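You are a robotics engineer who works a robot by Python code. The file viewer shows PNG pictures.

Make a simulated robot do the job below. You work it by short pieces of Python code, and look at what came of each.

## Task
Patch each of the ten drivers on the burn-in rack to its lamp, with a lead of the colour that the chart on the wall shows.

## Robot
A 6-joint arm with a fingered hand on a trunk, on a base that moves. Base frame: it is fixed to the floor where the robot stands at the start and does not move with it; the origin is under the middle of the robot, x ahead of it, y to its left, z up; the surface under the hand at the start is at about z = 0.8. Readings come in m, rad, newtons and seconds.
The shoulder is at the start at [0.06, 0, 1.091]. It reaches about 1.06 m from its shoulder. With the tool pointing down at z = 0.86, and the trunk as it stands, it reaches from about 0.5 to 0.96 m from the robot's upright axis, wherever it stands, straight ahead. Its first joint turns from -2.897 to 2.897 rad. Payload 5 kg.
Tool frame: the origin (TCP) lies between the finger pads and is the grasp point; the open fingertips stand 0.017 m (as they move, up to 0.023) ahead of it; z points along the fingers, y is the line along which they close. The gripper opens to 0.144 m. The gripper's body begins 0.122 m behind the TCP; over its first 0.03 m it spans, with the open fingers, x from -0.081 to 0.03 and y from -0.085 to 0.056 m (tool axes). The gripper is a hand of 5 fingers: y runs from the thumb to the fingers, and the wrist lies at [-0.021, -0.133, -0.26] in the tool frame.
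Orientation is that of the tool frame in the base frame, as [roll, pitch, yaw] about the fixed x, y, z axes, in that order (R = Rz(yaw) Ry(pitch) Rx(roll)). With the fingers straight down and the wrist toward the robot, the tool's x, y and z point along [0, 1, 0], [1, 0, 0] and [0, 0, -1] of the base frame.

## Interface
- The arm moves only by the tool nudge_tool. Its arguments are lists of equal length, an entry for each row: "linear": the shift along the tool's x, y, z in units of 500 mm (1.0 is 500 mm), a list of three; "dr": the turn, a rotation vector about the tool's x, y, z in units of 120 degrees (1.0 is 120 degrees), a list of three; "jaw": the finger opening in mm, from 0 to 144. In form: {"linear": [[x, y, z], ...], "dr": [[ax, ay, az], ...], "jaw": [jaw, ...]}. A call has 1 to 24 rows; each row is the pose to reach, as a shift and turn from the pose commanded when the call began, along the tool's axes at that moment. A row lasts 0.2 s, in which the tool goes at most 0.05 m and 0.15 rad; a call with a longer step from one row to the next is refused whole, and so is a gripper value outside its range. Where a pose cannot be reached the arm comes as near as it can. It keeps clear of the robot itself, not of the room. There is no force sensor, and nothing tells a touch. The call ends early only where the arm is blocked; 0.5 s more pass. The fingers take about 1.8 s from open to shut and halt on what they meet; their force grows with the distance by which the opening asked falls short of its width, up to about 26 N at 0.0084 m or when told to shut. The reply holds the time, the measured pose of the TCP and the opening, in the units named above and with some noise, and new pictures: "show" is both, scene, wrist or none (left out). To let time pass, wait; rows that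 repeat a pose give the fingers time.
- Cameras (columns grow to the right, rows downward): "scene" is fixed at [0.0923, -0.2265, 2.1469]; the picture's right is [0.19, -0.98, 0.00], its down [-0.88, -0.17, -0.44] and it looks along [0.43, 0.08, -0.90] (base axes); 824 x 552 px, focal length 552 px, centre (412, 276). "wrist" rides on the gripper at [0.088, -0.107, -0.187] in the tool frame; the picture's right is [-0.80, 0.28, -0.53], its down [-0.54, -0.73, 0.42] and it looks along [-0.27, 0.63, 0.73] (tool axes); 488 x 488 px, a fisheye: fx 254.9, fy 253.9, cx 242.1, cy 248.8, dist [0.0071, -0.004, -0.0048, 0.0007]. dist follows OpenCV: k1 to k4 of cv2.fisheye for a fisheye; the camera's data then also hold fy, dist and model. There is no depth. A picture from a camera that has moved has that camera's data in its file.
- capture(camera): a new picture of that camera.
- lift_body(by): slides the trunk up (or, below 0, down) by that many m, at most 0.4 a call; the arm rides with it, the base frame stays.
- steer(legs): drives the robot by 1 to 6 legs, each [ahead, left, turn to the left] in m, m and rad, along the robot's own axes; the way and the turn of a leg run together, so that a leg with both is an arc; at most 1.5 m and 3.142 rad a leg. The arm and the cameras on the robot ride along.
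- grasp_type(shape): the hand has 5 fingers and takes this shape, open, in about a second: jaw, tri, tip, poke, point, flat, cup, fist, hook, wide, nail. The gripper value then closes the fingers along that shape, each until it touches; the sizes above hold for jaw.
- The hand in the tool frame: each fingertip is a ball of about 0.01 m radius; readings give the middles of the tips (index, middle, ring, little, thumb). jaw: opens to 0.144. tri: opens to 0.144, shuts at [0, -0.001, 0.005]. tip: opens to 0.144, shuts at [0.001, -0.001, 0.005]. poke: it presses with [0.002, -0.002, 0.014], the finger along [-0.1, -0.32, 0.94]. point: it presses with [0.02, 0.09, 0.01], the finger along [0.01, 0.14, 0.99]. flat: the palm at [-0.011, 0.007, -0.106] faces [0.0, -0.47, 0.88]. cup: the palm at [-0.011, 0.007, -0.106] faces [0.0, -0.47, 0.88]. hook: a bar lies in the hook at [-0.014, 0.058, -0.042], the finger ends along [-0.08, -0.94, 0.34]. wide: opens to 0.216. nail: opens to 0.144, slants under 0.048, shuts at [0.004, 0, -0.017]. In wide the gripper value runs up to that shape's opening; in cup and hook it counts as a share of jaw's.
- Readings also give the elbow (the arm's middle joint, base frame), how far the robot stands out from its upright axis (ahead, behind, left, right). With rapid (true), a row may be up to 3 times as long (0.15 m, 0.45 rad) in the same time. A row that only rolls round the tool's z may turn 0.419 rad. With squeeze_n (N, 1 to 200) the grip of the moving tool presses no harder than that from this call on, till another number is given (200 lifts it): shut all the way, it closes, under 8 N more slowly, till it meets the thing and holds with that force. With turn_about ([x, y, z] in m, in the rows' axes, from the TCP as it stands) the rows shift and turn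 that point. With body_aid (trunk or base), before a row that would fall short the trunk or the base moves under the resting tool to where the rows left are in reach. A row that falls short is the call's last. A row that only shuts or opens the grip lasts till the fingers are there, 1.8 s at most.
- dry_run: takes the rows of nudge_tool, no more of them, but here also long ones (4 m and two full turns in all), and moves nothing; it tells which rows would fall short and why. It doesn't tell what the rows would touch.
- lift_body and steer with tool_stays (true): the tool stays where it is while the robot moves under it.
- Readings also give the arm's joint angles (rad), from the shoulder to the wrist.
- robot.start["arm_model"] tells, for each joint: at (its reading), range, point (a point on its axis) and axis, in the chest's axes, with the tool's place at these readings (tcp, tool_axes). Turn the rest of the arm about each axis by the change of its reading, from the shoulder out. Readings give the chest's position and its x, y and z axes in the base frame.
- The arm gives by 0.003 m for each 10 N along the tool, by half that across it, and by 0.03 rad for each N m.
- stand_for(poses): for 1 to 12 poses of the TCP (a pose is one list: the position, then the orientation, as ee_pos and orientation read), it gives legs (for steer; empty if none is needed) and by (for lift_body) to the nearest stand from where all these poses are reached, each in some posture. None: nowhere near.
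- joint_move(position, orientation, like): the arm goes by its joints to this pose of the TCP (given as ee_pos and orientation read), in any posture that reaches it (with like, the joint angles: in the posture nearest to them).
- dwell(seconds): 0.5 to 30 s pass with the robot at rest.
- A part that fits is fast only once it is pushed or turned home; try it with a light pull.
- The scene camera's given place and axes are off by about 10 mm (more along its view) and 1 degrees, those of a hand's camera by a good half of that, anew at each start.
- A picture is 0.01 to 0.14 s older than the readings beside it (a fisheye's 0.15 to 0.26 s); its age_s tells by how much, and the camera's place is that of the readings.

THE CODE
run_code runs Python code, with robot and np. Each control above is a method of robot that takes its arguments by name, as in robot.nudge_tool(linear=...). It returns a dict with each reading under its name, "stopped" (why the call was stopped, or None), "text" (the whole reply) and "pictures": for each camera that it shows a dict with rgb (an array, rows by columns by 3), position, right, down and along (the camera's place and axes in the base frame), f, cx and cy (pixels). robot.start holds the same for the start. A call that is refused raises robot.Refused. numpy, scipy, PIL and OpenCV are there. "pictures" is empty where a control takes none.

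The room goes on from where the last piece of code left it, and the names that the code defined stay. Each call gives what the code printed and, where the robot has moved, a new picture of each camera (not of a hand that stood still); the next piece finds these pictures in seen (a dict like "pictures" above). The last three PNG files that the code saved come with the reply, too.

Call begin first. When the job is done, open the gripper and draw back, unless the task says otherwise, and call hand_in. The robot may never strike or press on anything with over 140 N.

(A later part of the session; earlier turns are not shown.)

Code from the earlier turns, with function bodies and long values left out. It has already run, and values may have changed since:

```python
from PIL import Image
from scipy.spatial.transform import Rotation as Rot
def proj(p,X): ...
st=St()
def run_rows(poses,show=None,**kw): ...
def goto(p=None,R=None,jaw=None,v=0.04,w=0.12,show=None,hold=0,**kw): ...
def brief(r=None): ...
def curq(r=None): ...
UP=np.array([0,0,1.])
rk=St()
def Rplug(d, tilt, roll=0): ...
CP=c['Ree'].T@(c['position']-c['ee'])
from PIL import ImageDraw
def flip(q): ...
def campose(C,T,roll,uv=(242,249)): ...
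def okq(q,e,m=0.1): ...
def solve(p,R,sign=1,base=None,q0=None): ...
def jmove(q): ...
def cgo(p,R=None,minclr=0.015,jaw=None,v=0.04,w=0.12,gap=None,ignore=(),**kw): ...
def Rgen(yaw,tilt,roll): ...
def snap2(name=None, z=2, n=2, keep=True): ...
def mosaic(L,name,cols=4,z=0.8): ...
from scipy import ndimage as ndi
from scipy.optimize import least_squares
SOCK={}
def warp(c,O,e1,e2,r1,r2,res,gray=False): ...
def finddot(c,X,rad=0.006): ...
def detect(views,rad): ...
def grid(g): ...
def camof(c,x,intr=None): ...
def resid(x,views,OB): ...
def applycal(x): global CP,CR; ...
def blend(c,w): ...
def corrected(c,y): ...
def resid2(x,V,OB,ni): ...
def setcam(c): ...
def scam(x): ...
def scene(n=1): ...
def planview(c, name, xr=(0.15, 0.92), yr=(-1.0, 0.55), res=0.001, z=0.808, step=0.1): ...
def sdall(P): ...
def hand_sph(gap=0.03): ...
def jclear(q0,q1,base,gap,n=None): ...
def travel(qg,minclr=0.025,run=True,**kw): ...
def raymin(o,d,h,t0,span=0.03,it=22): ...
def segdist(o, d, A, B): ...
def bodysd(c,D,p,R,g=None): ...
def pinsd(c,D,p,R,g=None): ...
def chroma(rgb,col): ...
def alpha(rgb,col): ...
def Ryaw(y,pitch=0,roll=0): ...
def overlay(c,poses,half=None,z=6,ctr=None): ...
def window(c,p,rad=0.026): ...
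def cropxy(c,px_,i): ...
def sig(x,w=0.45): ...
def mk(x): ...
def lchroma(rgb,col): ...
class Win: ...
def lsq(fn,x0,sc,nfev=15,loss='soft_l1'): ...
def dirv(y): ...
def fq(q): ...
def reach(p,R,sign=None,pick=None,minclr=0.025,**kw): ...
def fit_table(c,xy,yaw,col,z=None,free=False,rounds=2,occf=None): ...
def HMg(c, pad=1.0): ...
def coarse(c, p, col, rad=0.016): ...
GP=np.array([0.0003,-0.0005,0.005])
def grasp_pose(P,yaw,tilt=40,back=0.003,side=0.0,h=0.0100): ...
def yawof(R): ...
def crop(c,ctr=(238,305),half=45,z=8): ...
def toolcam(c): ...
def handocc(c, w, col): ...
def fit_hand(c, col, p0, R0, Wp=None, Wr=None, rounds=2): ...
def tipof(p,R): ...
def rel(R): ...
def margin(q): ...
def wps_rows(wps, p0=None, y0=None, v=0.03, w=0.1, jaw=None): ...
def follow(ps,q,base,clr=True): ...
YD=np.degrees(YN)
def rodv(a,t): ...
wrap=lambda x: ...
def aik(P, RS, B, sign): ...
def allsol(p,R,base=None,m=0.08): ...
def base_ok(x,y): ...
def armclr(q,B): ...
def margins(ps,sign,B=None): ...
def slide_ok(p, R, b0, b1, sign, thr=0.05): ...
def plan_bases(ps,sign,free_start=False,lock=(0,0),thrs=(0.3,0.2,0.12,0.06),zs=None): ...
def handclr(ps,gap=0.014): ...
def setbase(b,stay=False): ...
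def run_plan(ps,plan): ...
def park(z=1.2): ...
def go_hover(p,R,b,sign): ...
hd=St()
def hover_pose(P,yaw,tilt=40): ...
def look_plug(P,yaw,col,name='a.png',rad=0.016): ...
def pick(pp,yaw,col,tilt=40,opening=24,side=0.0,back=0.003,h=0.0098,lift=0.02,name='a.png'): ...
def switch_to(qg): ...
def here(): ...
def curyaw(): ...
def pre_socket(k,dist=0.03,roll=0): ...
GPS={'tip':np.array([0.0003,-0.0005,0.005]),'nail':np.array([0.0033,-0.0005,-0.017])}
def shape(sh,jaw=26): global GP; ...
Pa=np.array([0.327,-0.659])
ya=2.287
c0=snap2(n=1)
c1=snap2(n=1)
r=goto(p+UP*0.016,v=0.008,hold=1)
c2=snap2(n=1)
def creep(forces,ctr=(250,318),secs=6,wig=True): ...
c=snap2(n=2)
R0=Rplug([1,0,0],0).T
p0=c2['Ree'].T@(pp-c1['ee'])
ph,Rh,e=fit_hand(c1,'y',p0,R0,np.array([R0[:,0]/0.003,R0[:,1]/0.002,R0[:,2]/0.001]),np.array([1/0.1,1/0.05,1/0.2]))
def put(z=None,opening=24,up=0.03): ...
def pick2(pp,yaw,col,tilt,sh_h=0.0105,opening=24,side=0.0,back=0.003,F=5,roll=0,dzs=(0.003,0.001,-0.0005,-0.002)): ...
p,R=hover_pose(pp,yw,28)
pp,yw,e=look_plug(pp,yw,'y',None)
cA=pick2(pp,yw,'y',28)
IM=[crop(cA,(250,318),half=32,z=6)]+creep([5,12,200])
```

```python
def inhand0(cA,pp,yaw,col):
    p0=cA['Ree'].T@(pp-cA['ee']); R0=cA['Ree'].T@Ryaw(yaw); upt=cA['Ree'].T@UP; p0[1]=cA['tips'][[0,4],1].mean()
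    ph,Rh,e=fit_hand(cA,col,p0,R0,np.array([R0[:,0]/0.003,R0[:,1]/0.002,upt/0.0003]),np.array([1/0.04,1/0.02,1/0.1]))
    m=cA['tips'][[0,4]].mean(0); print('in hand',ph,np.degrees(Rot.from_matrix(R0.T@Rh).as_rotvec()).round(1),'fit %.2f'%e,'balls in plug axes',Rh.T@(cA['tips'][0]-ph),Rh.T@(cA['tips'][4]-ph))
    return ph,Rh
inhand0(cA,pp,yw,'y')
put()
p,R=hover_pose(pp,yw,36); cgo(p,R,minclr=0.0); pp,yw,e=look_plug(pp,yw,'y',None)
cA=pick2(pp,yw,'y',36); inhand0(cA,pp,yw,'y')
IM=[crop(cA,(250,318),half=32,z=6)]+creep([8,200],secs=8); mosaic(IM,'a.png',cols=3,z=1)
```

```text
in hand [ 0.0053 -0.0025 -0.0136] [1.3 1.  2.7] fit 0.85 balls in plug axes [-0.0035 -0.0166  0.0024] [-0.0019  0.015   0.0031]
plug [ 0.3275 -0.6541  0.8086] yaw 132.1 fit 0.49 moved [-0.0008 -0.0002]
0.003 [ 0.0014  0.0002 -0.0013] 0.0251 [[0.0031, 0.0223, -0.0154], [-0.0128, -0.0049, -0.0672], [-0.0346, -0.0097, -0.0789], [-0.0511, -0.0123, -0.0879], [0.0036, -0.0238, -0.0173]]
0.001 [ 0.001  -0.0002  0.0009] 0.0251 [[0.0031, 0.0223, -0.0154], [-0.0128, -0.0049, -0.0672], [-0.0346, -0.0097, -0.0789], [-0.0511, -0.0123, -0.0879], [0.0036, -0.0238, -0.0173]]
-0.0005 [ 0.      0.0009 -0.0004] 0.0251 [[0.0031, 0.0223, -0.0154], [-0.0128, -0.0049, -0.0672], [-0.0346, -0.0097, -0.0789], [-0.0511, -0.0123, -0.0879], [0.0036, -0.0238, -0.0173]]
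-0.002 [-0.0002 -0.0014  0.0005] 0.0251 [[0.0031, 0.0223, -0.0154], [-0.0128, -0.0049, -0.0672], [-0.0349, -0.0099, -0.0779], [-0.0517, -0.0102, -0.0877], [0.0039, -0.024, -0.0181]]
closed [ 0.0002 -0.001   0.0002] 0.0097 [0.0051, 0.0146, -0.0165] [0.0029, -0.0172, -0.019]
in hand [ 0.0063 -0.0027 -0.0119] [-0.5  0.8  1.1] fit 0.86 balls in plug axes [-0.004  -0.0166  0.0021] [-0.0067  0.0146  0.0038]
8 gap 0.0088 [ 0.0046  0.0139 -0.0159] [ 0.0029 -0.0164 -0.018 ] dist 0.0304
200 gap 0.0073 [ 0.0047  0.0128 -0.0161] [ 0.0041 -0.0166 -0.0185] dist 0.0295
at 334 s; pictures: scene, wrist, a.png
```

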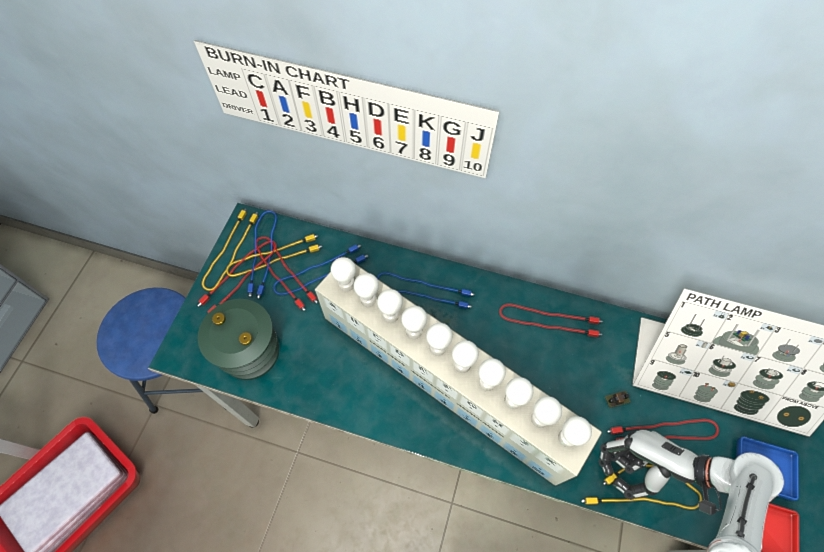

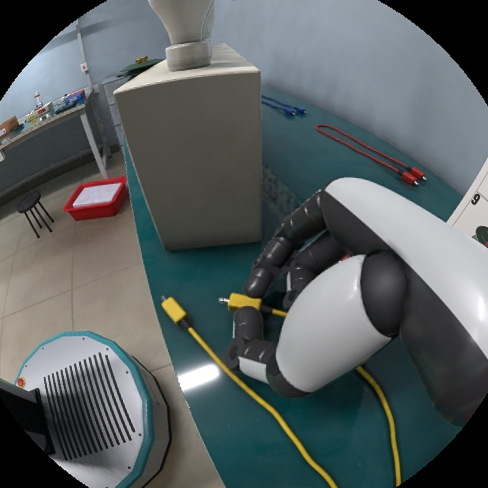

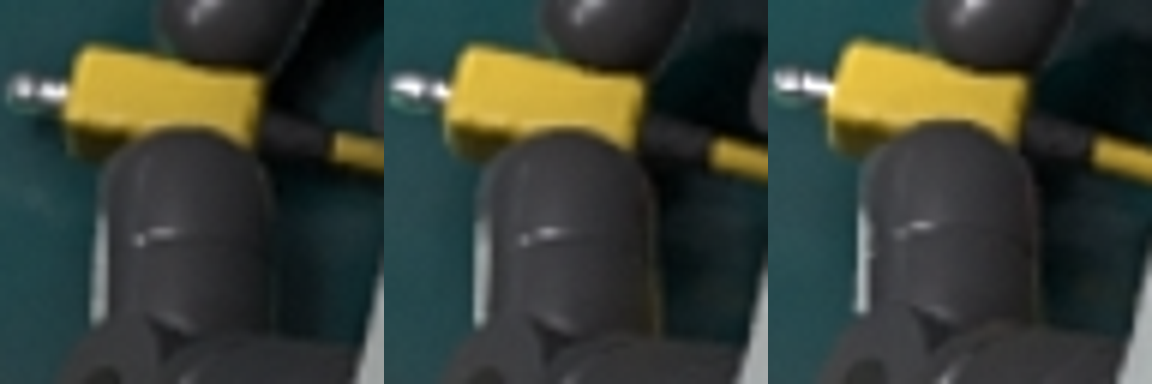

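```python
c=snap2(n=2); tc=toolcam(c); print(proj(tc,c['tips'][0]),proj(tc,c['tips'][4]),c['tips'][[0,4]])
im=Image.fromarray(crop(c,(250,308),half=36,z=10)); D=ImageDraw.Draw(im)
for t,r_ in ((c['tips'][0],0.009),(c['tips'][4],0.0108)):
    x,y=(proj(tc,t)+0.5-[214,272])*10; rr=r_/np.linalg.norm(t-CP)*255*10; D.ellipse((x-rr,y-rr,x+rr,y+rr),outline='red')
im.save('b.png')
def hand_sph(gap=0.03):
    g=gap/2+0.01
    L=[(0.003,g+0.018,-0.027,0.012),(0.005,0.050,-0.05,0.014),(0.012,0.047,-0.08,0.014),(0.018,0.035,-0.115,0.014),
       (0.003,-g-0.022,-0.032,0.013),(0.005,-0.062,-0.06,0.016),(0.01,-0.062,-0.085,0.022),(0.008,-0.06,-0.11,0.025),(0.0033,0,-0.017,0.006)]
    for x,z in ((-0.017,-0.044),(-0.041,-0.053),(-0.061,-0.066)):
        L+=[(x,0.03,z,0.012),(x,0.045,z-0.03,0.013),(x+0.004,0,z-0.012,0.011)]
    for x in (-0.055,-0.025,0.002):
        for y,z in ((0.03,-0.118),(-0.01,-0.135),(-0.045,-0.16)): L.append((x,y,z,0.027))
    L+=[(-0.021,-0.07,-0.18,0.04),(-0.021,-0.091,-0.204,0.045),(-0.021,-0.133,-0.26,0.06),(0.088,-0.103,-0.185,0.024),(0.05,-0.11,-0.21,0.02)]
    return np.array(L)
TILT=36
def hover_pose(P,yaw,tilt=36):
    p,R=grasp_pose(P,yaw,tilt); return p+UP*0.03-dirv(yaw)*(0.035 if tilt>20 else 0.025),R
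def pick(pp,yaw,col,tilt=36,opening=24,side=0.0,back=0.003,h=0.008,lift=0.02,name='a.png',F=200):
    p,R=grasp_pose(pp,yaw,tilt,back,side,h); hd.col=col; hd.tilt=tilt; hd.pg=p.copy()
    goto(p+UP*0.022,R,jaw=opening,v=0.02,hold=1); goto(p+UP*0.005,v=0.008); goto(p,v=0.003,hold=1); e0=st.err.copy()
    r=goto(jaw=0,hold=1,squeeze_n=5); cA=snap2(n=1); ph,Rh=inhand0(cA,pp,yaw,col)
    goto(p+UP*0.006,v=0.003); goto(p+UP*lift,v=0.008); goto(jaw=0,hold=3,squeeze_n=F); c=snap2()
    hd.p,hd.R,e2=fit_hand(c,col,ph,Rh,np.eye(3)/0.0006,np.array([1/0.05,1/0.03,1/0.1]))
    print('zerr %.4f'%e0[2],'gap',cA['gap'],c['gap'],'lifted',hd.p,relp(hd.R),'fit %.2f'%e2,'tip',tipof(hd.p,hd.R))
    hd.ims=hd.ims[:1]+[overlay(toolcam(cA),[(ph,Rh)],half=30,z=10),overlay(toolcam(c),[(hd.p,hd.R)],half=30,z=10)]
    if name: mosaic(hd.ims,name,cols=3,z=0.6)
def relp(R): return np.degrees(Rot.from_matrix(Rplug([1,0,0],hd.tilt)@R).as_rotvec()).round(1)
put()
Pb=np.array([0.270,-0.615]); yb=np.radians(98)
p,R=hover_pose(Pb,yb); cgo(st.p+UP*0.02); cgo(p+UP*0.02,R); goto(p); pp,yw,e=look_plug(Pb,yb,'y'); assert e<1.2
pick(pp,yw,'y')
```

```text
[254.0967 288.7043] [246.7101 319.4295] [[ 0.0047  0.0128 -0.0161]
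 [ 0.0041 -0.0166 -0.0185]]
plug [ 0.2707 -0.6162  0.8086] yaw 102.3 fit 0.57 moved [ 0.0007 -0.0012]
in hand [ 0.0042 -0.0031 -0.012 ] [-0.9  0.5  0.2] fit 1.09 balls in plug axes [-0.0015 -0.0159  0.0032] [-0.0044  0.0136  0.0039]
zerr 0.0032 gap 0.0084 0.0078 lifted [ 0.0038 -0.003  -0.0115] [-2.2  0.5  0.5] fit 1.18 tip [ 0.0194 -0.0032  0.    ]
at 352 s; pictures: scene, wrist, b.png, a.png
```

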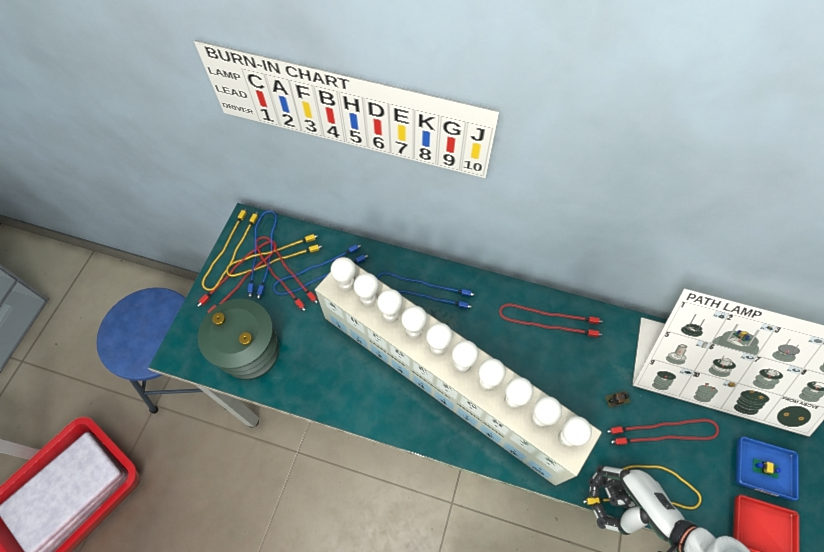

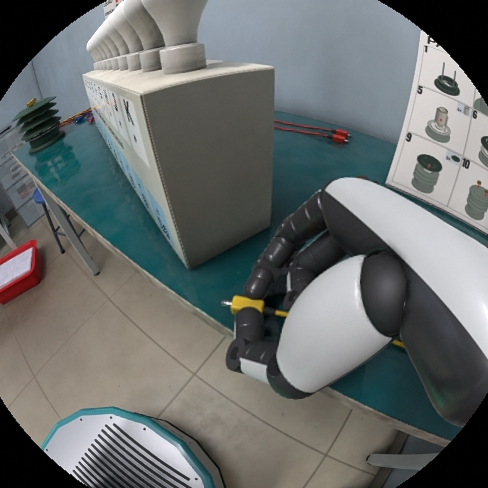

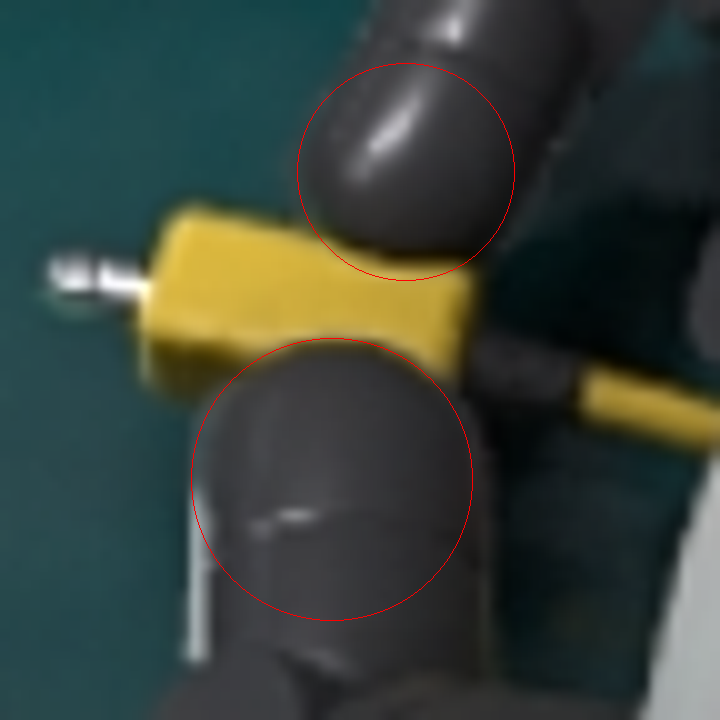

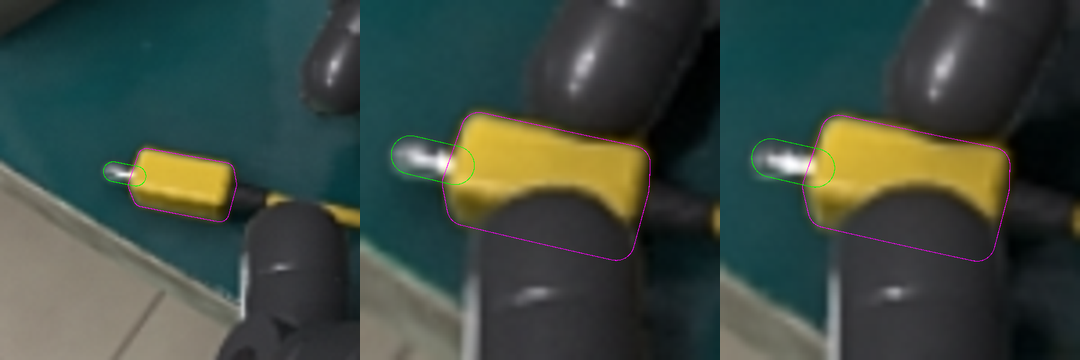

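```python
cgo(st.p+[0.002,0.02,0],minclr=0); put(z=hd.pg[2]+0.002); Pb=pp[:2]+[0.002,0.02]
cgo(st.p+UP*0.07-dirv(yw)*0.05); shape('tip',26)
p,R=hover_pose(Pb,yw,40); cgo(p,R,minclr=0.0); pp,yw,e=look_plug(Pb,yw,'y',None)
cA=pick2(pp,yw,'y',40,dzs=(0.003,0.001,-0.0005,-0.0025)); inhand0(cA,pp,yw,'y')
IM=[crop(cA,(240,308),half=32,z=6)]+creep([8,200,200],ctr=(240,308),secs=8); mosaic(IM,'a.png',cols=4,z=1)
```

```text
plug [ 0.2711 -0.5957  0.8086] yaw 104.5 fit 0.55 moved [-0.0015  0.0005]
0.003 [ 0.0003 -0.0014  0.0009] 0.0236 [[-0.0001, 0.0225, 0.0055], [-0.0113, -0.0052, -0.0653], [-0.0358, -0.0095, -0.0782], [-0.051, -0.0116, -0.0872], [0.0001, -0.024, 0.0034]]
0.001 [ 0.0009 -0.0008 -0.0012] 0.0236 [[-0.0001, 0.0225, 0.0055], [-0.0113, -0.0052, -0.0653], [-0.0358, -0.0095, -0.0782], [-0.051, -0.0116, -0.0872], [0.0001, -0.024, 0.0034]]
-0.0005 [0.0015 0.     0.0007] 0.0239 [[0.0007, 0.0206, 0.0053], [-0.0113, -0.0052, -0.0653], [-0.0358, -0.0095, -0.0782], [-0.051, -0.0116, -0.0872], [0.0001, -0.024, 0.0034]]
-0.0025 [ 0.0017 -0.0003  0.0024] 0.0219 [[0.0006, 0.0206, 0.0064], [-0.0115, -0.0053, -0.0673], [-0.0358, -0.0095, -0.0782], [-0.051, -0.0116, -0.0872], [0.0004, -0.0238, 0.0056]]
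closed [ 0.0018 -0.0008  0.003 ] 0.0049 [0.0016, 0.0118, 0.006] [-0.0006, -0.0183, 0.0047]
in hand [ 0.001  -0.004   0.0104] [-2.   0.4 -0. ] fit 1.18 balls in plug axes [-0.0024 -0.0159  0.0032] [-0.0049  0.0142  0.0038]
8 gap 0.0069 [0.0015 0.0119 0.0065] [ 0.0003 -0.0179  0.003 ] dist 0.0300
200 gap 0.0036 [0.001  0.0126 0.0066] [ 0.     -0.0162  0.0041] dist 0.0289
200 gap 0.004 [0.0013 0.0125 0.0066] [ 0.     -0.0162  0.0041] dist 0.0288
at 406 s; pictures: scene, wrist, a.png
```

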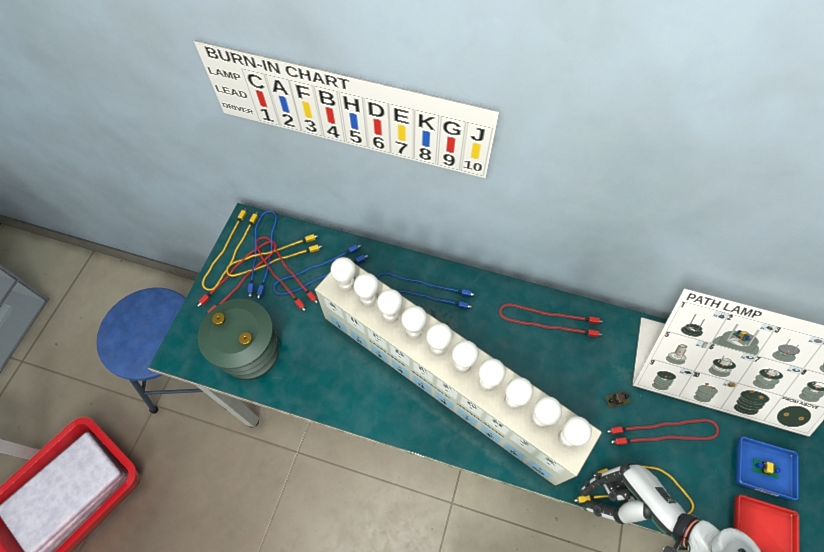

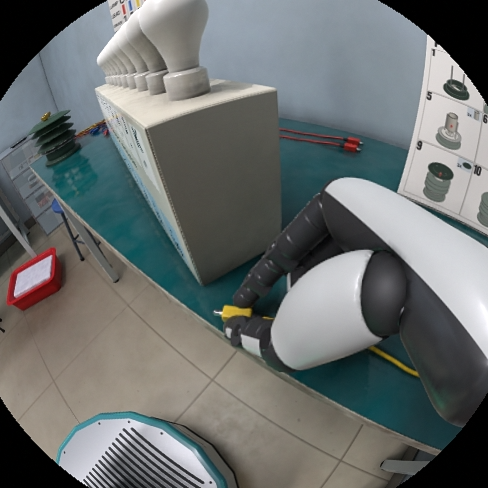

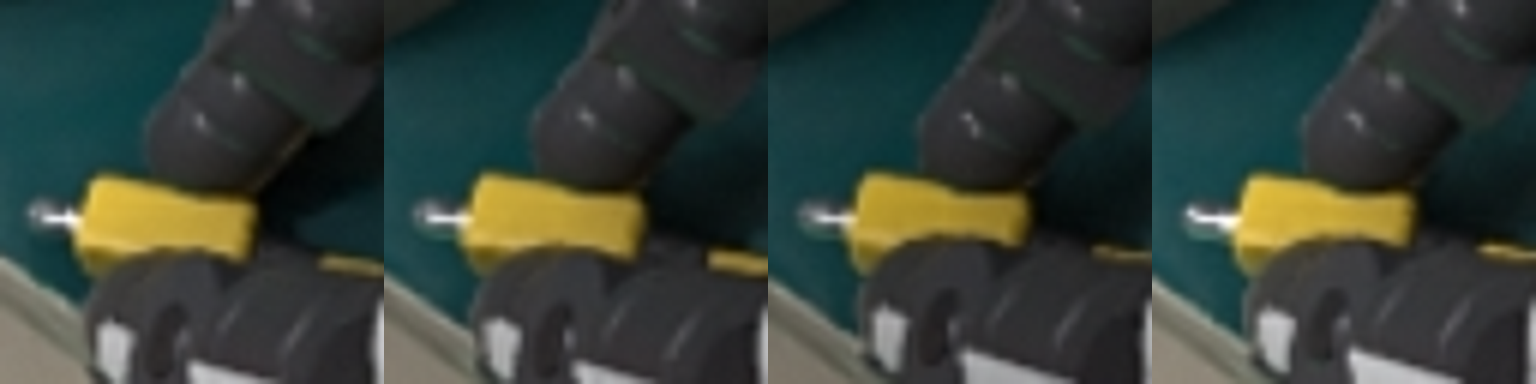

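```python
goto(jaw=0,squeeze_n=8); cgo(st.p+UP*0.03,minclr=0); cgo(np.array([0.292,-0.715,st.p[2]]),v=0.02); put(z=hd.pg[2]+0.002)
cgo(st.p+UP*0.08); shape('nail',26)
Pa=np.array([0.3275,-0.654]); ya=np.radians(132)
p,R=hover_pose(Pa,ya); cgo(p+UP*0.02,R); goto(p); pp,yw,e=look_plug(Pa,ya,'y'); assert e<1.2
pick(pp,yw,'y',F=10)
```

```text
plug [ 0.3372 -0.6461  0.8086] yaw 92.5 fit 0.49 moved [0.0097 0.0079]
in hand [ 0.0048 -0.0025 -0.0124] [0.9 0.7 1.7] fit 1.00 balls in plug axes [-0.003  -0.0155  0.003 ] [-0.0034  0.0148  0.0031]
zerr 0.0011 gap 0.0086 0.0083 lifted [ 0.0047 -0.0027 -0.0119] [0.8 0.6 1.6] fit 1.05 tip [ 0.0202 -0.0032 -0.0004]
at 430 s; pictures: scene, wrist, a.png
```

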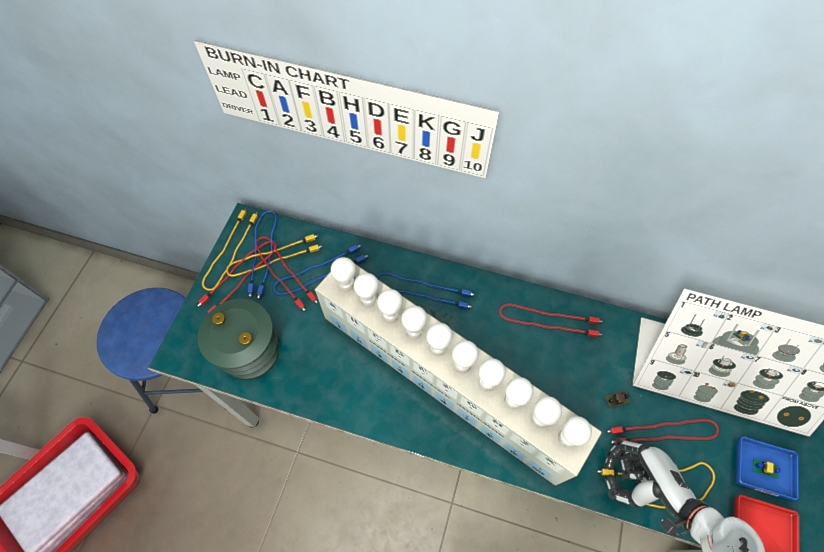

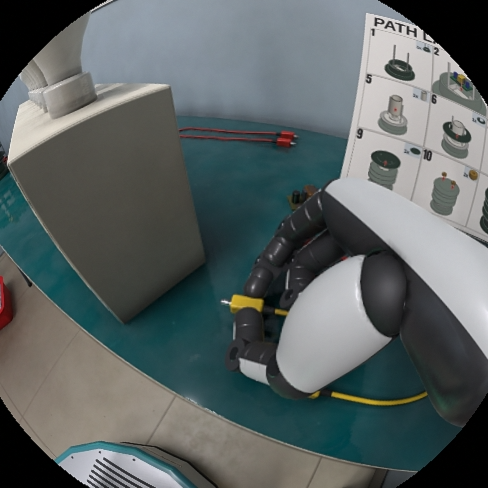

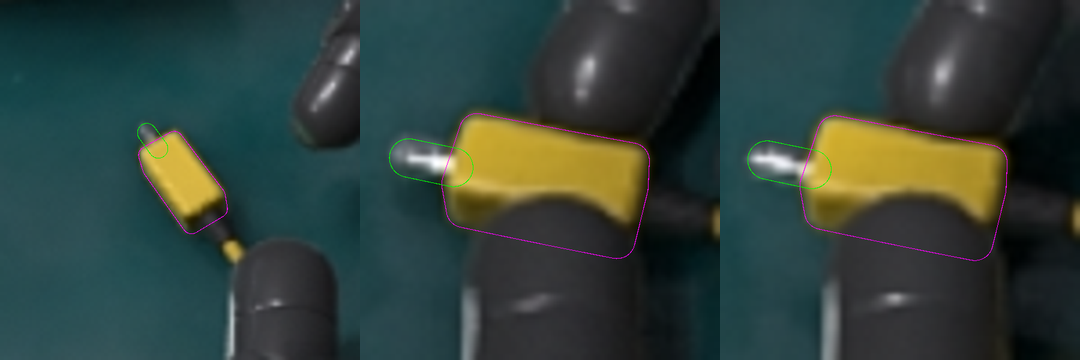

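```python
def held():
    T=np.array(st.last['fingertips']); d=np.linalg.norm(T[0]-T[4])
    if d<0.024: raise RuntimeError('grip lost %.4f'%d)
    return d
def carry(wps,v=0.025,w=0.09,tail=None,minclr=0.008,dry=False,lock=(1,2),zs=None):
    ps=wps_rows([(st.p,curyaw_near(wps[0][1]),hd.tilt,getattr(st,'roll',0))]+[tuple(x)+(0,)*(4-len(x)) for x in wps],v=v,w=w); ext=[(t,ps[-1][1],0) for t in (tail or [])]
    pl=plan_bases(ps+ext,np.sign(curq()[5]),lock=(lock[0],lock[1]+len(ext)),zs=zs); hc=handclr(ps); print('plan',pl and (pl[:2],pl[3]),len(ps),hc)
    if pl is None or min(v_ for k,v_ in hc.items() if k!='table')<minclr or hc['table']<-0.003: raise RuntimeError('no safe plan')
    if dry: return ps,pl
    i=0
    for k,b in pl[3]+[(len(ps)-1,None)]:
        while i<k+1:
            j=min(k+1,i+12); run_rows(ps[i:j]); i=j
            if st.jaw==0: held()
        if b is not None: setbase(b,True)
    st.roll=wps[-1][3] if len(wps[-1])>3 else 0
def curyaw_near(y):
    d=st.R@np.array([np.cos(np.radians(hd.tilt)),0,np.sin(np.radians(hd.tilt))]); c=np.degrees(np.arctan2(d[1],d[0]))
    return c+360*np.round((y-c)/360)
pe,_=pre_socket('10',0.025); y0=curyaw_near(90)
carry([(st.p+[0,0,0.04],y0,36),([0.27,-0.62,0.88],90,36),([0.22,-0.53,0.88],30,36),(pe+UP*0.02-rk.n*0.01,YD,36),(pe,YD,36)],tail=[pe+rk.n*0.04])
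c=snap2('a.png',z=2.5); brief()
```

```text
plan ((1.89, 0.2), [(2, array([-0.4 , -0.35,  0.  ,  1.09]))]) 30 {'table': 0.038, 'rack': 0.042, 'lamps': 0.076, 'plamp': 0.463, 'wall': 0.181, 'sheet': 0.146}
  tool moved by [0.0018 0.     0.0001] base [-0.3995 -0.3507  0.0005  1.0912]
t 444.1 pos [ 0.2714 -0.4707  0.8351] ori [3.139, -0.631, -0.456] gap 0.0074 q [-0.14, 0.674, 0.0, 1.843, 2.3, -1.157, 0.421] chest [-0.3983, -0.3486, 1.0908]
at 444 s; pictures: scene, wrist, a.png
```

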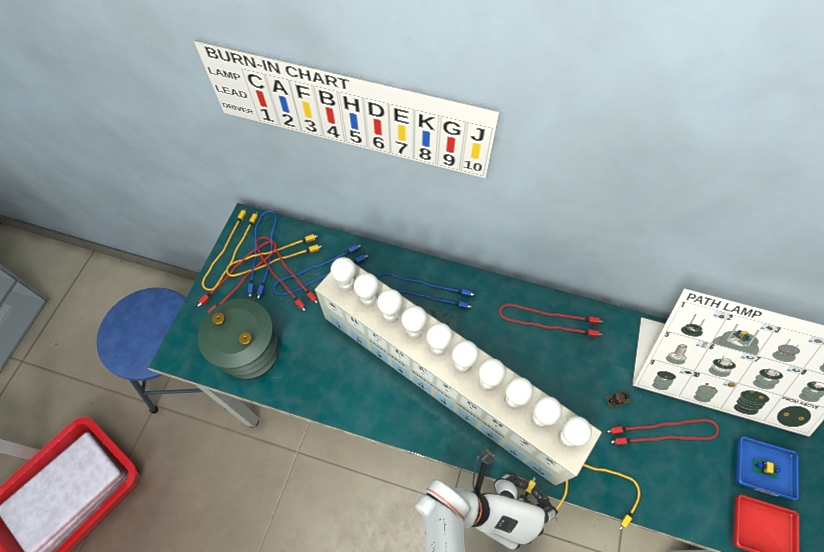

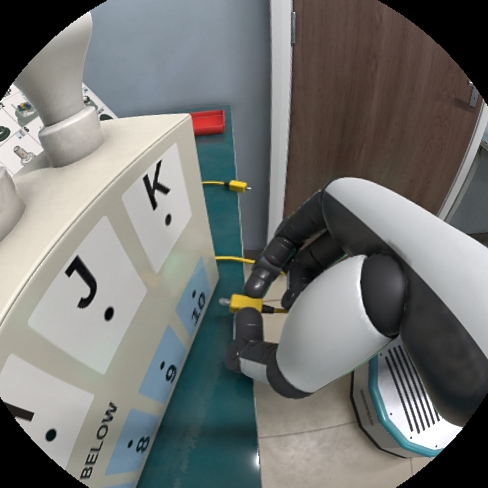

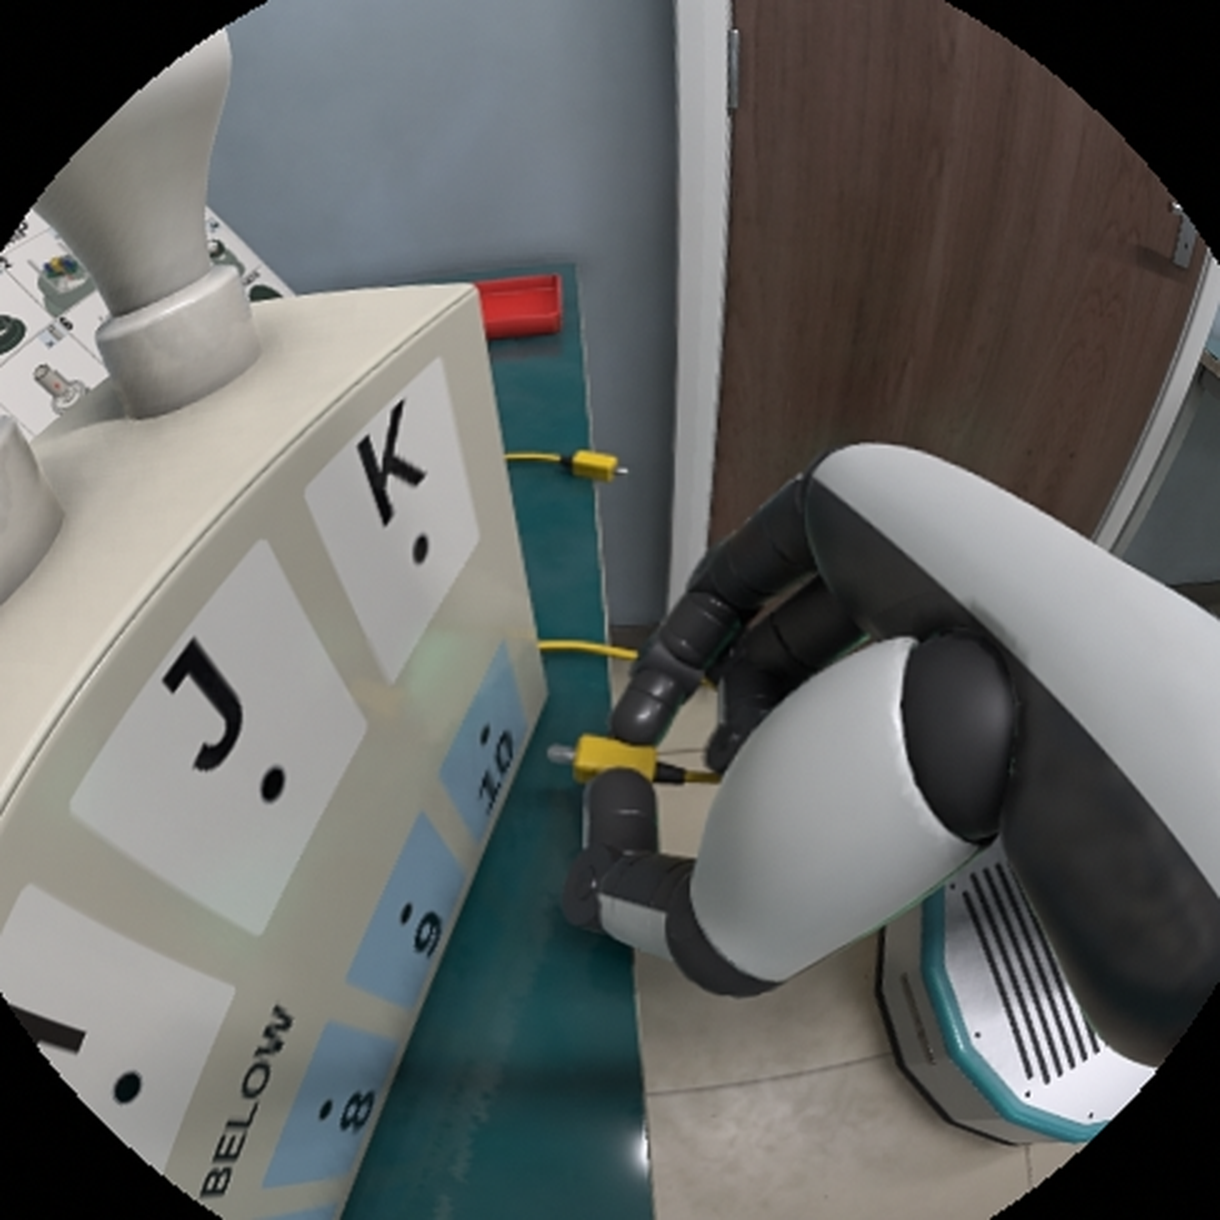

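```python
USED={}
def refine(c,skip=(),rad=0.005):
    y=np.zeros(6); cc=c
    for it in range(2):
        ob=[]
        for k,X in SOCK.items():
            if k in USED or k in skip: continue
            f_=finddot2(cc,X,rad if it==0 else 0.003)
            if f_: ob.append((k,f_[0]))
        if len(ob)<2: print('few dots',len(ob)); cc['ndots']=len(ob); return cc
        def rs(y):
            d=setcam(corrected(c,y)); return np.r_[np.concatenate([(proj(d,SOCK[k])-uv)/0.15 for k,uv in ob]),y/np.array([0.001]*3+[0.002]*3)]
        f_=least_squares(rs,y,x_scale=0.001,loss='soft_l1',f_scale=2); y=f_.x; cc=setcam(corrected(c,y))
    cc['ndots']=[k for k,_ in ob]; cc['rms']=0.15*np.sqrt(np.mean(f_.fun[:-6]**2)); cc['corr']=cc['ee']-c['ee']; return cc
_hm=Image.new('L',(488,488),0); ImageDraw.Draw(_hm).polygon([(212,290),(240,280),(255,250),(300,205),(325,174),(350,174),(488,250),(488,488),(400,440),(385,350),(295,402),(222,375),(225,320),(212,315)],fill=255); HM=np.array(_hm)>0
def finddot2(c,X,rad=0.004):
    uv0=proj(c,X)
    if not(8<uv0[0]<480 and 8<uv0[1]<480) or np.hypot(uv0[0]-242,uv0[1]-249)>272 or HM[int(uv0[1]),int(uv0[0])]: return None
    v=X-c['position']; dist=np.linalg.norm(v); cs=v@rk.n/dist
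    if cs<0.2 or dist>0.36: return None
    res=0.0003; im,A,B,uv=warp(c,X,rk.u,-UP,(-0.016,0.016),(-0.016,0.016),res)
    g=im.astype(float).mean(2); bg=np.percentile(g,75); dk=np.clip(1-g/bg,0,1)
    sc=ndi.gaussian_filter(dk,0.002/res)-ndi.gaussian_filter(dk,0.005/res)
    sc[np.hypot(A,B)>rad]=-1; i,j=np.unravel_index(sc.argmax(),sc.shape); a,b=A[i,j],B[i,j]
    if dk[i,j]<0.35: return None
    for k in range(4):
        m=np.hypot(A-a,B-b)<0.0068; w=np.clip(dk-0.4*dk[i,j],0,None)*m; a,b=(w*A).sum()/w.sum(),(w*B).sum()/w.sum()
    rr=np.hypot(A-a,B-b); ring=(rr>0.0068)&(rr<0.008)
    if dk[ring].max()>0.65*dk[i,j]: return None
    near=im[rr<0.009]
    if max(np.percentile(chroma(near,'y'),98)-22,np.percentile(chroma(near,'r'),98)-22,np.percentile(chroma(near,'b'),98)-55)>0: return None
    return proj(c,X+a*rk.u-b*UP),(a,b)
def measure(k,track=0.0006,n=2,prior=None):
    c=refine(snap2(n=n,keep=False))
    p0,R0=(hd.p,hd.R) if prior is None else prior
    v=(p0-CP)/np.linalg.norm(p0-CP); Wp=np.eye(3)/track+np.outer(v,v)/0.0003
    p,R,e=fit_hand(c,hd.col,p0,R0,Wp,np.array([1/0.05,1/0.04,1/0.1]),rounds=2)
    T=c['ee']+c['Ree']@tipof(p,R); d=c['Ree']@R[:,0]; off=np.array([(T-SOCK[k])@rk.u,(T-SOCK[k])@rk.n,(T-SOCK[k])[2]])
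    ang=np.degrees([np.arctan2(d@rk.u,d@rk.n),np.arcsin(d[2])])
    print('%s: pin centre (u,n,z) mm'%k,(off*1000).round(1),'yaw,pitch',ang.round(1),'| inhand',(p*1000).round(1),relp(R),'fit %.2f'%e,'dots',c['ndots'],'%.2f'%c.get('rms',-1),'err n %.1f'%(1000*(c['raw'][0]-st.p)@rk.n))
    c['plug']=(p,R); c['off']=off; return c
def show_ins(c,k,half=36,z=8,ov=True):
    p,R=c['plug']; ctr=c['ee']+c['Ree']@(p+R[:,0]*0.012)
    x,y=proj(c,ctr); x0,y0=int(x-half),int(y-half)
    im=Image.fromarray(overlay(c,[(c['ee']+c['Ree']@p,c['Ree']@R)] if ov else [],half=half,z=z,ctr=ctr)); D=ImageDraw.Draw(im)
    t=np.linspace(0,6.3,25); P=(proj(c,SOCK[k]+0.0033*(np.outer(np.cos(t),rk.u)+np.outer(np.sin(t),UP)))+0.5-[x0,y0])*z
    D.line([tuple(q) for q in P],fill=(255,128,0),width=1); return np.array(im)
goto(jaw=0,hold=3,squeeze_n=18)
c=measure('10'); IM=[show_ins(c,'10')]; hd.p,hd.R=c['plug']; print(c['corr'])
o=c['off']; goto(st.p-rk.u*o[0]-UP*o[2]+rk.n*(-0.007-o[1]),v=0.005,hold=1)
c=measure('10'); IM.append(show_ins(c,'10')); mosaic(IM,'a.png',cols=2,z=1)
```

```text
10: pin centre (u,n,z) mm [  0.8 -25.8   0.1] yaw,pitch [-0.5  1.9] | inhand [  5.3  -2.6 -11.8] [-0.8 -1.9  0.7] fit 1.12 dots ['H', '8', 'J', '9', 'K', '10'] 0.07 err n -1.8
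[-0.0007 -0.0001 -0.0008]
10: pin centre (u,n,z) mm [ 0.1 -6.8  1.2] yaw,pitch [-2.5  4.6] | inhand [  5.3  -2.4 -11.8] [-0.9 -4.6  2.7] fit 1.02 dots ['H', '8', 'J', '9', 'K'] 0.03 err n -0.7
at 448 s; pictures: scene, wrist, a.png
```

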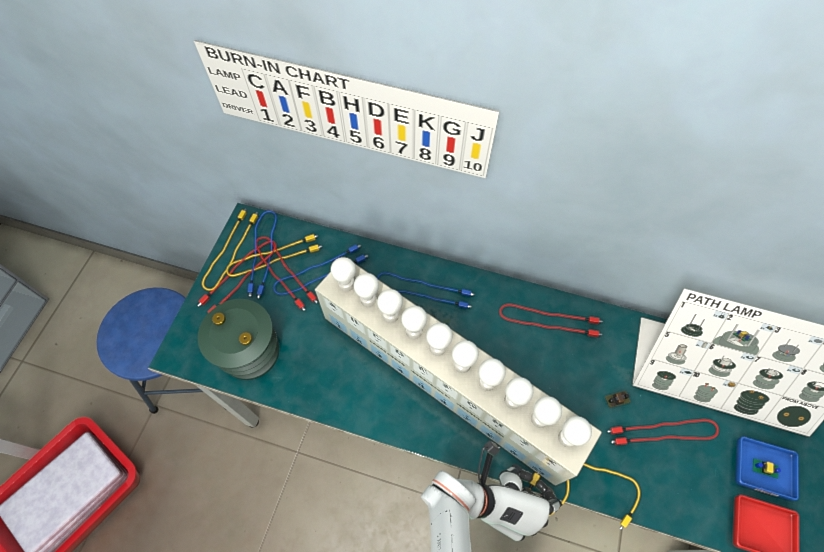

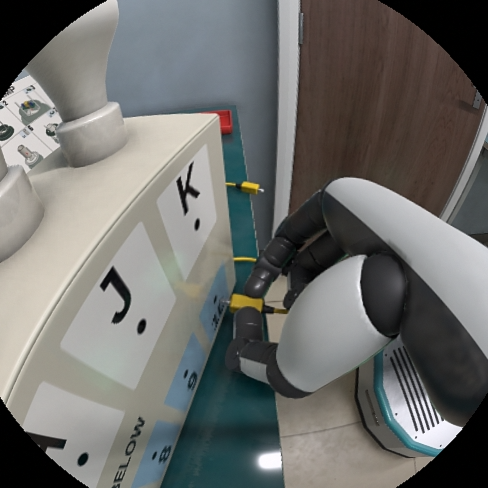

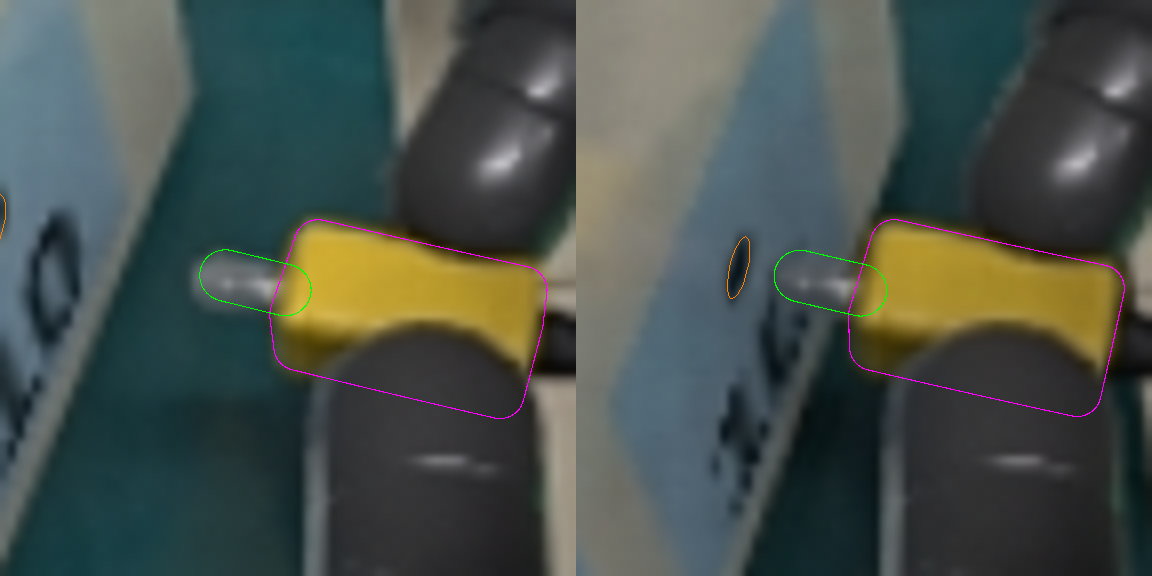

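```python
PRI=(hd.p.copy(),Rplug([1,0,0],36).T@Rot.from_rotvec(np.radians([0,0,1.0])).as_matrix()); IM=[]
for i in range(4):
    goto(st.p+rk.n*(0.003 if i==0 else 0.002),v=0.002,hold=1); c=measure('10',prior=PRI); IM.append(show_ins(c,'10',half=30,z=7,ov=False))
mosaic(IM,'a.png',cols=4,z=1)
```

```text
10: pin centre (u,n,z) mm [-0.9 -4.3  1.4] yaw,pitch [-3.5  4.1] | inhand [  5.3  -2.3 -11.9] [ 0.5 -4.1  3.8] fit 0.98 dots ['H', '8', 'J', '9', 'K'] 0.05 err n -0.9
10: pin centre (u,n,z) mm [-0.5 -2.5  1.2] yaw,pitch [-4.  5.] | inhand [  5.2  -2.2 -11.9] [ 1.8 -4.9  4.3] fit 0.95 dots ['H', '8', 'J', '9', 'K'] 0.05 err n -0.7
10: pin centre (u,n,z) mm [-0.7 -1.8  0.4] yaw,pitch [-7.   0.3] | inhand [  4.8  -1.6 -12.5] [ 1.7 -0.2  7.3] fit 0.86 dots ['H', '8', 'J', '9', 'K'] 0.06 err n -1.8
10: pin centre (u,n,z) mm [-1.  -0.8  0.3] yaw,pitch [-8.8  1. ] | inhand [  4.5  -1.6 -12.6] [ 4.5 -0.6  9. ] fit 0.75 dots ['H', '8', 'J', '9', 'K'] 0.05 err n -3.0
at 460 s; pictures: scene, wrist, a.png
```

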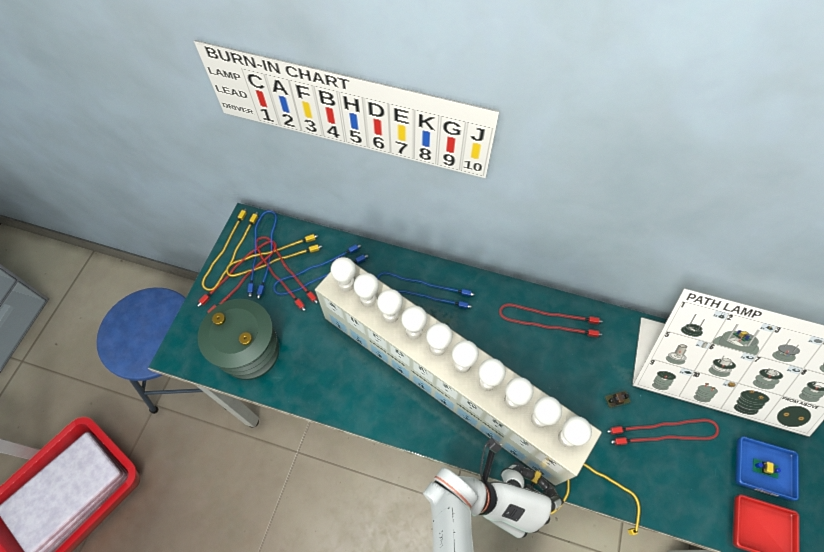

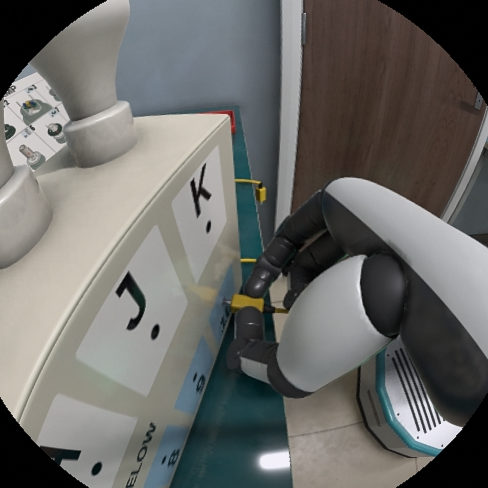

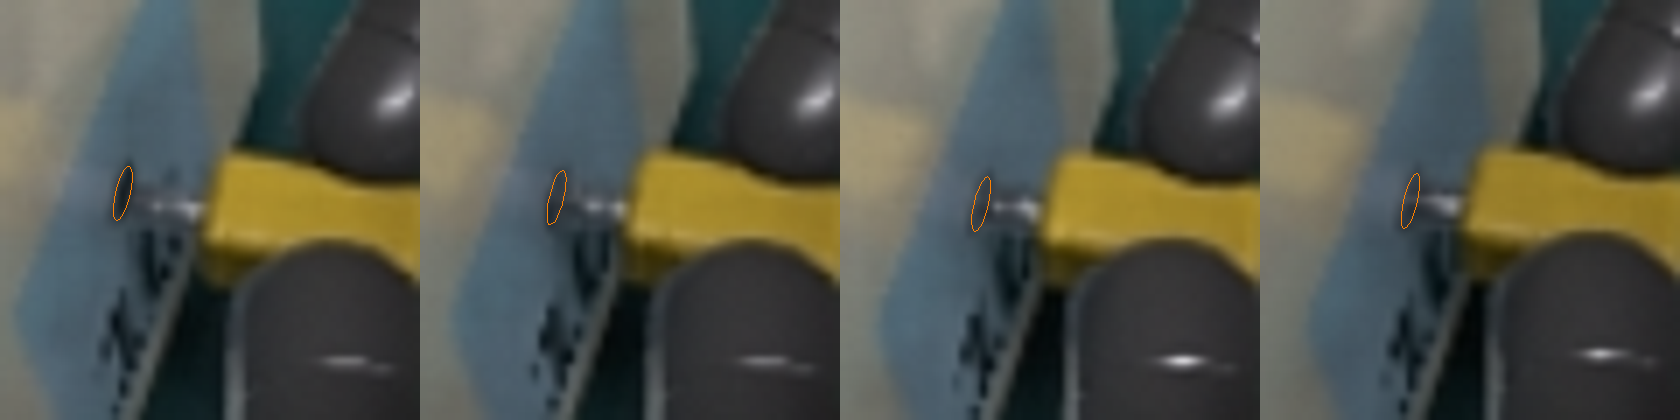

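```python
IM=[]; pstart=st.p.copy()
for i in range(2):
    goto(st.p+rk.n*0.0015,v=0.002,hold=1); c=measure('10',prior=PRI,track=0.001); IM.append(show_ins(c,'10',half=30,z=10,ov=False)); print(c['tips'][[0,4]],c['raw'][0]-st.p)
mosaic(IM,'a.png',cols=2,z=1)
```

```text
10: pin centre (u,n,z) mm [-0.9 -0.5  0.4] yaw,pitch [-8.3  1.3] | inhand [  4.5  -1.7 -12.6] [ 4.  -1.   8.5] fit 0.79 dots ['H', '8', 'J', '9', 'K'] 0.06 err n -4.2
[[ 0.004   0.0131 -0.0159]
 [ 0.0029 -0.0155 -0.0177]] [-0.0043  0.0006 -0.0001]
10: pin centre (u,n,z) mm [-0.7 -0.2 -0. ] yaw,pitch [-8.5  1.6] | inhand [  4.3  -1.6 -12.6] [ 4.7 -1.2  8.8] fit 0.76 dots ['H', '8', 'J', '9', 'K'] 0.05 err n -4.4
[[ 0.004   0.0131 -0.0159]
 [ 0.0029 -0.0155 -0.0177]] [-0.0043  0.0013 -0.0009]
at 463 s; pictures: scene, wrist, a.png
```

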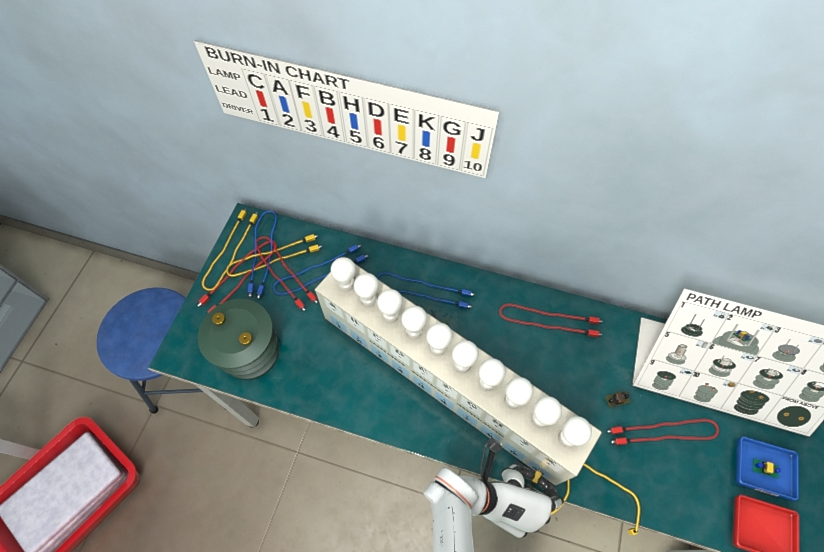

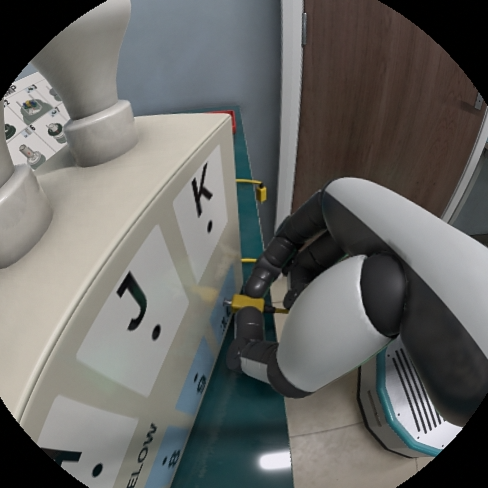

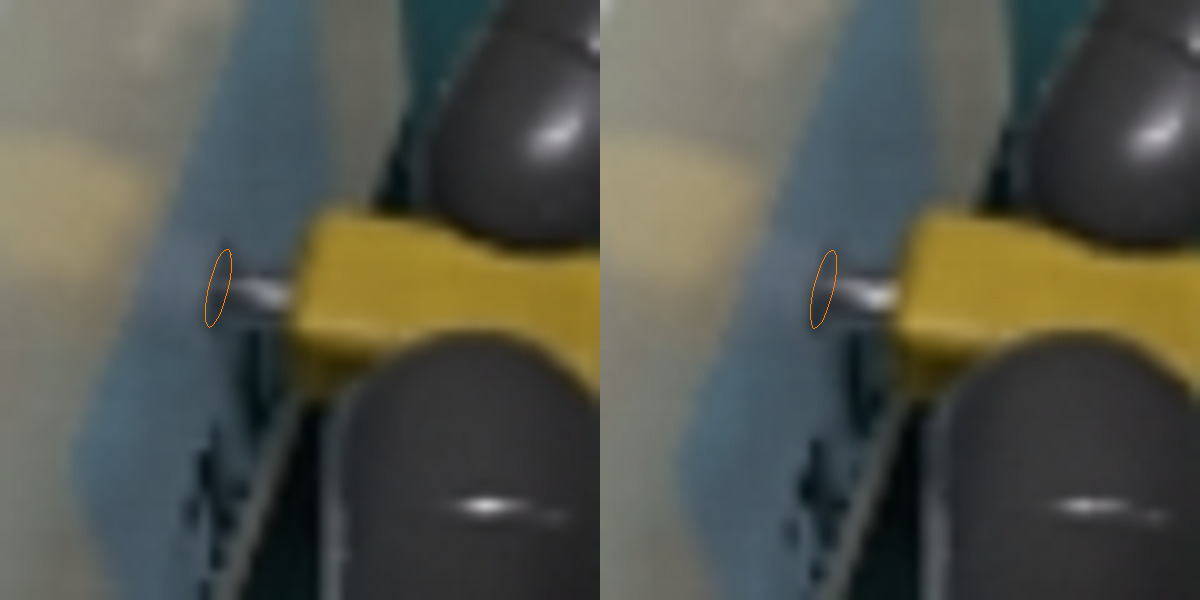

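```python
pbase=pstart.copy()   # commanded pose with about 2.3 mm of lag
def probe(du,dz,k='10',extra=0.0):
    p=pbase+rk.u*du+UP*dz
    goto(st.p-rk.n*((st.p-pbase)@rk.n+0.008),v=0.003); goto(p-rk.n*0.008,v=0.003,hold=1); goto(p+rk.n*extra,v=0.002,hold=1)
    print('du %.1f dz %.1f'%(du*1e3,dz*1e3),end=' '); c=measure(k,prior=PRI,track=0.001,n=1); return c
IM=[]
for du,dz in ((0,0.006),(0,0.0015),(0,-0.0015),(0.0015,0)):
    c=probe(du,dz); IM.append(show_ins(c,'10',half=30,z=7,ov=False))
    if c['off'][1]>0.0005: break
mosaic(IM,'a.png',cols=4,z=1)
```

```text
du 0.0 dz 6.0 10: pin centre (u,n,z) mm [ 1.1 -3.2  7.1] yaw,pitch [-1.  3.] | inhand [  3.7  -1.7 -12.8] [ 1.7 -2.8  1.3] fit 0.92 dots ['H', '8', 'J', '9', 'K'] 0.05 err n -3.4
du 0.0 dz 1.5 10: pin centre (u,n,z) mm [-0.7 -1.1  1.6] yaw,pitch [-4.6  1.7] | inhand [  3.8  -2.2 -12.6] [ 2.8 -1.6  4.9] fit 0.90 dots ['H', '8', 'J', '9', 'K'] 0.04 err n -2.7
du 0.0 dz -1.5 10: pin centre (u,n,z) mm [-0.1 -0.7 -1.6] yaw,pitch [-7.  0.] | inhand [  4.7  -0.9 -13. ] [2.4 0.1 7.4] fit 0.81 dots ['H', '8', 'J', '9', 'K'] 0.05 err n -1.8
du 1.5 dz 0.0 10: pin centre (u,n,z) mm [ 0.  -1.   0.4] yaw,pitch [-5.3  1.2] | inhand [  3.6  -2.4 -12.6] [ 1.8 -1.1  5.5] fit 0.84 dots ['H', '8', 'J', '9', 'K'] 0.07 err n -2.3
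at 479 s; pictures: scene, wrist, a.png
```

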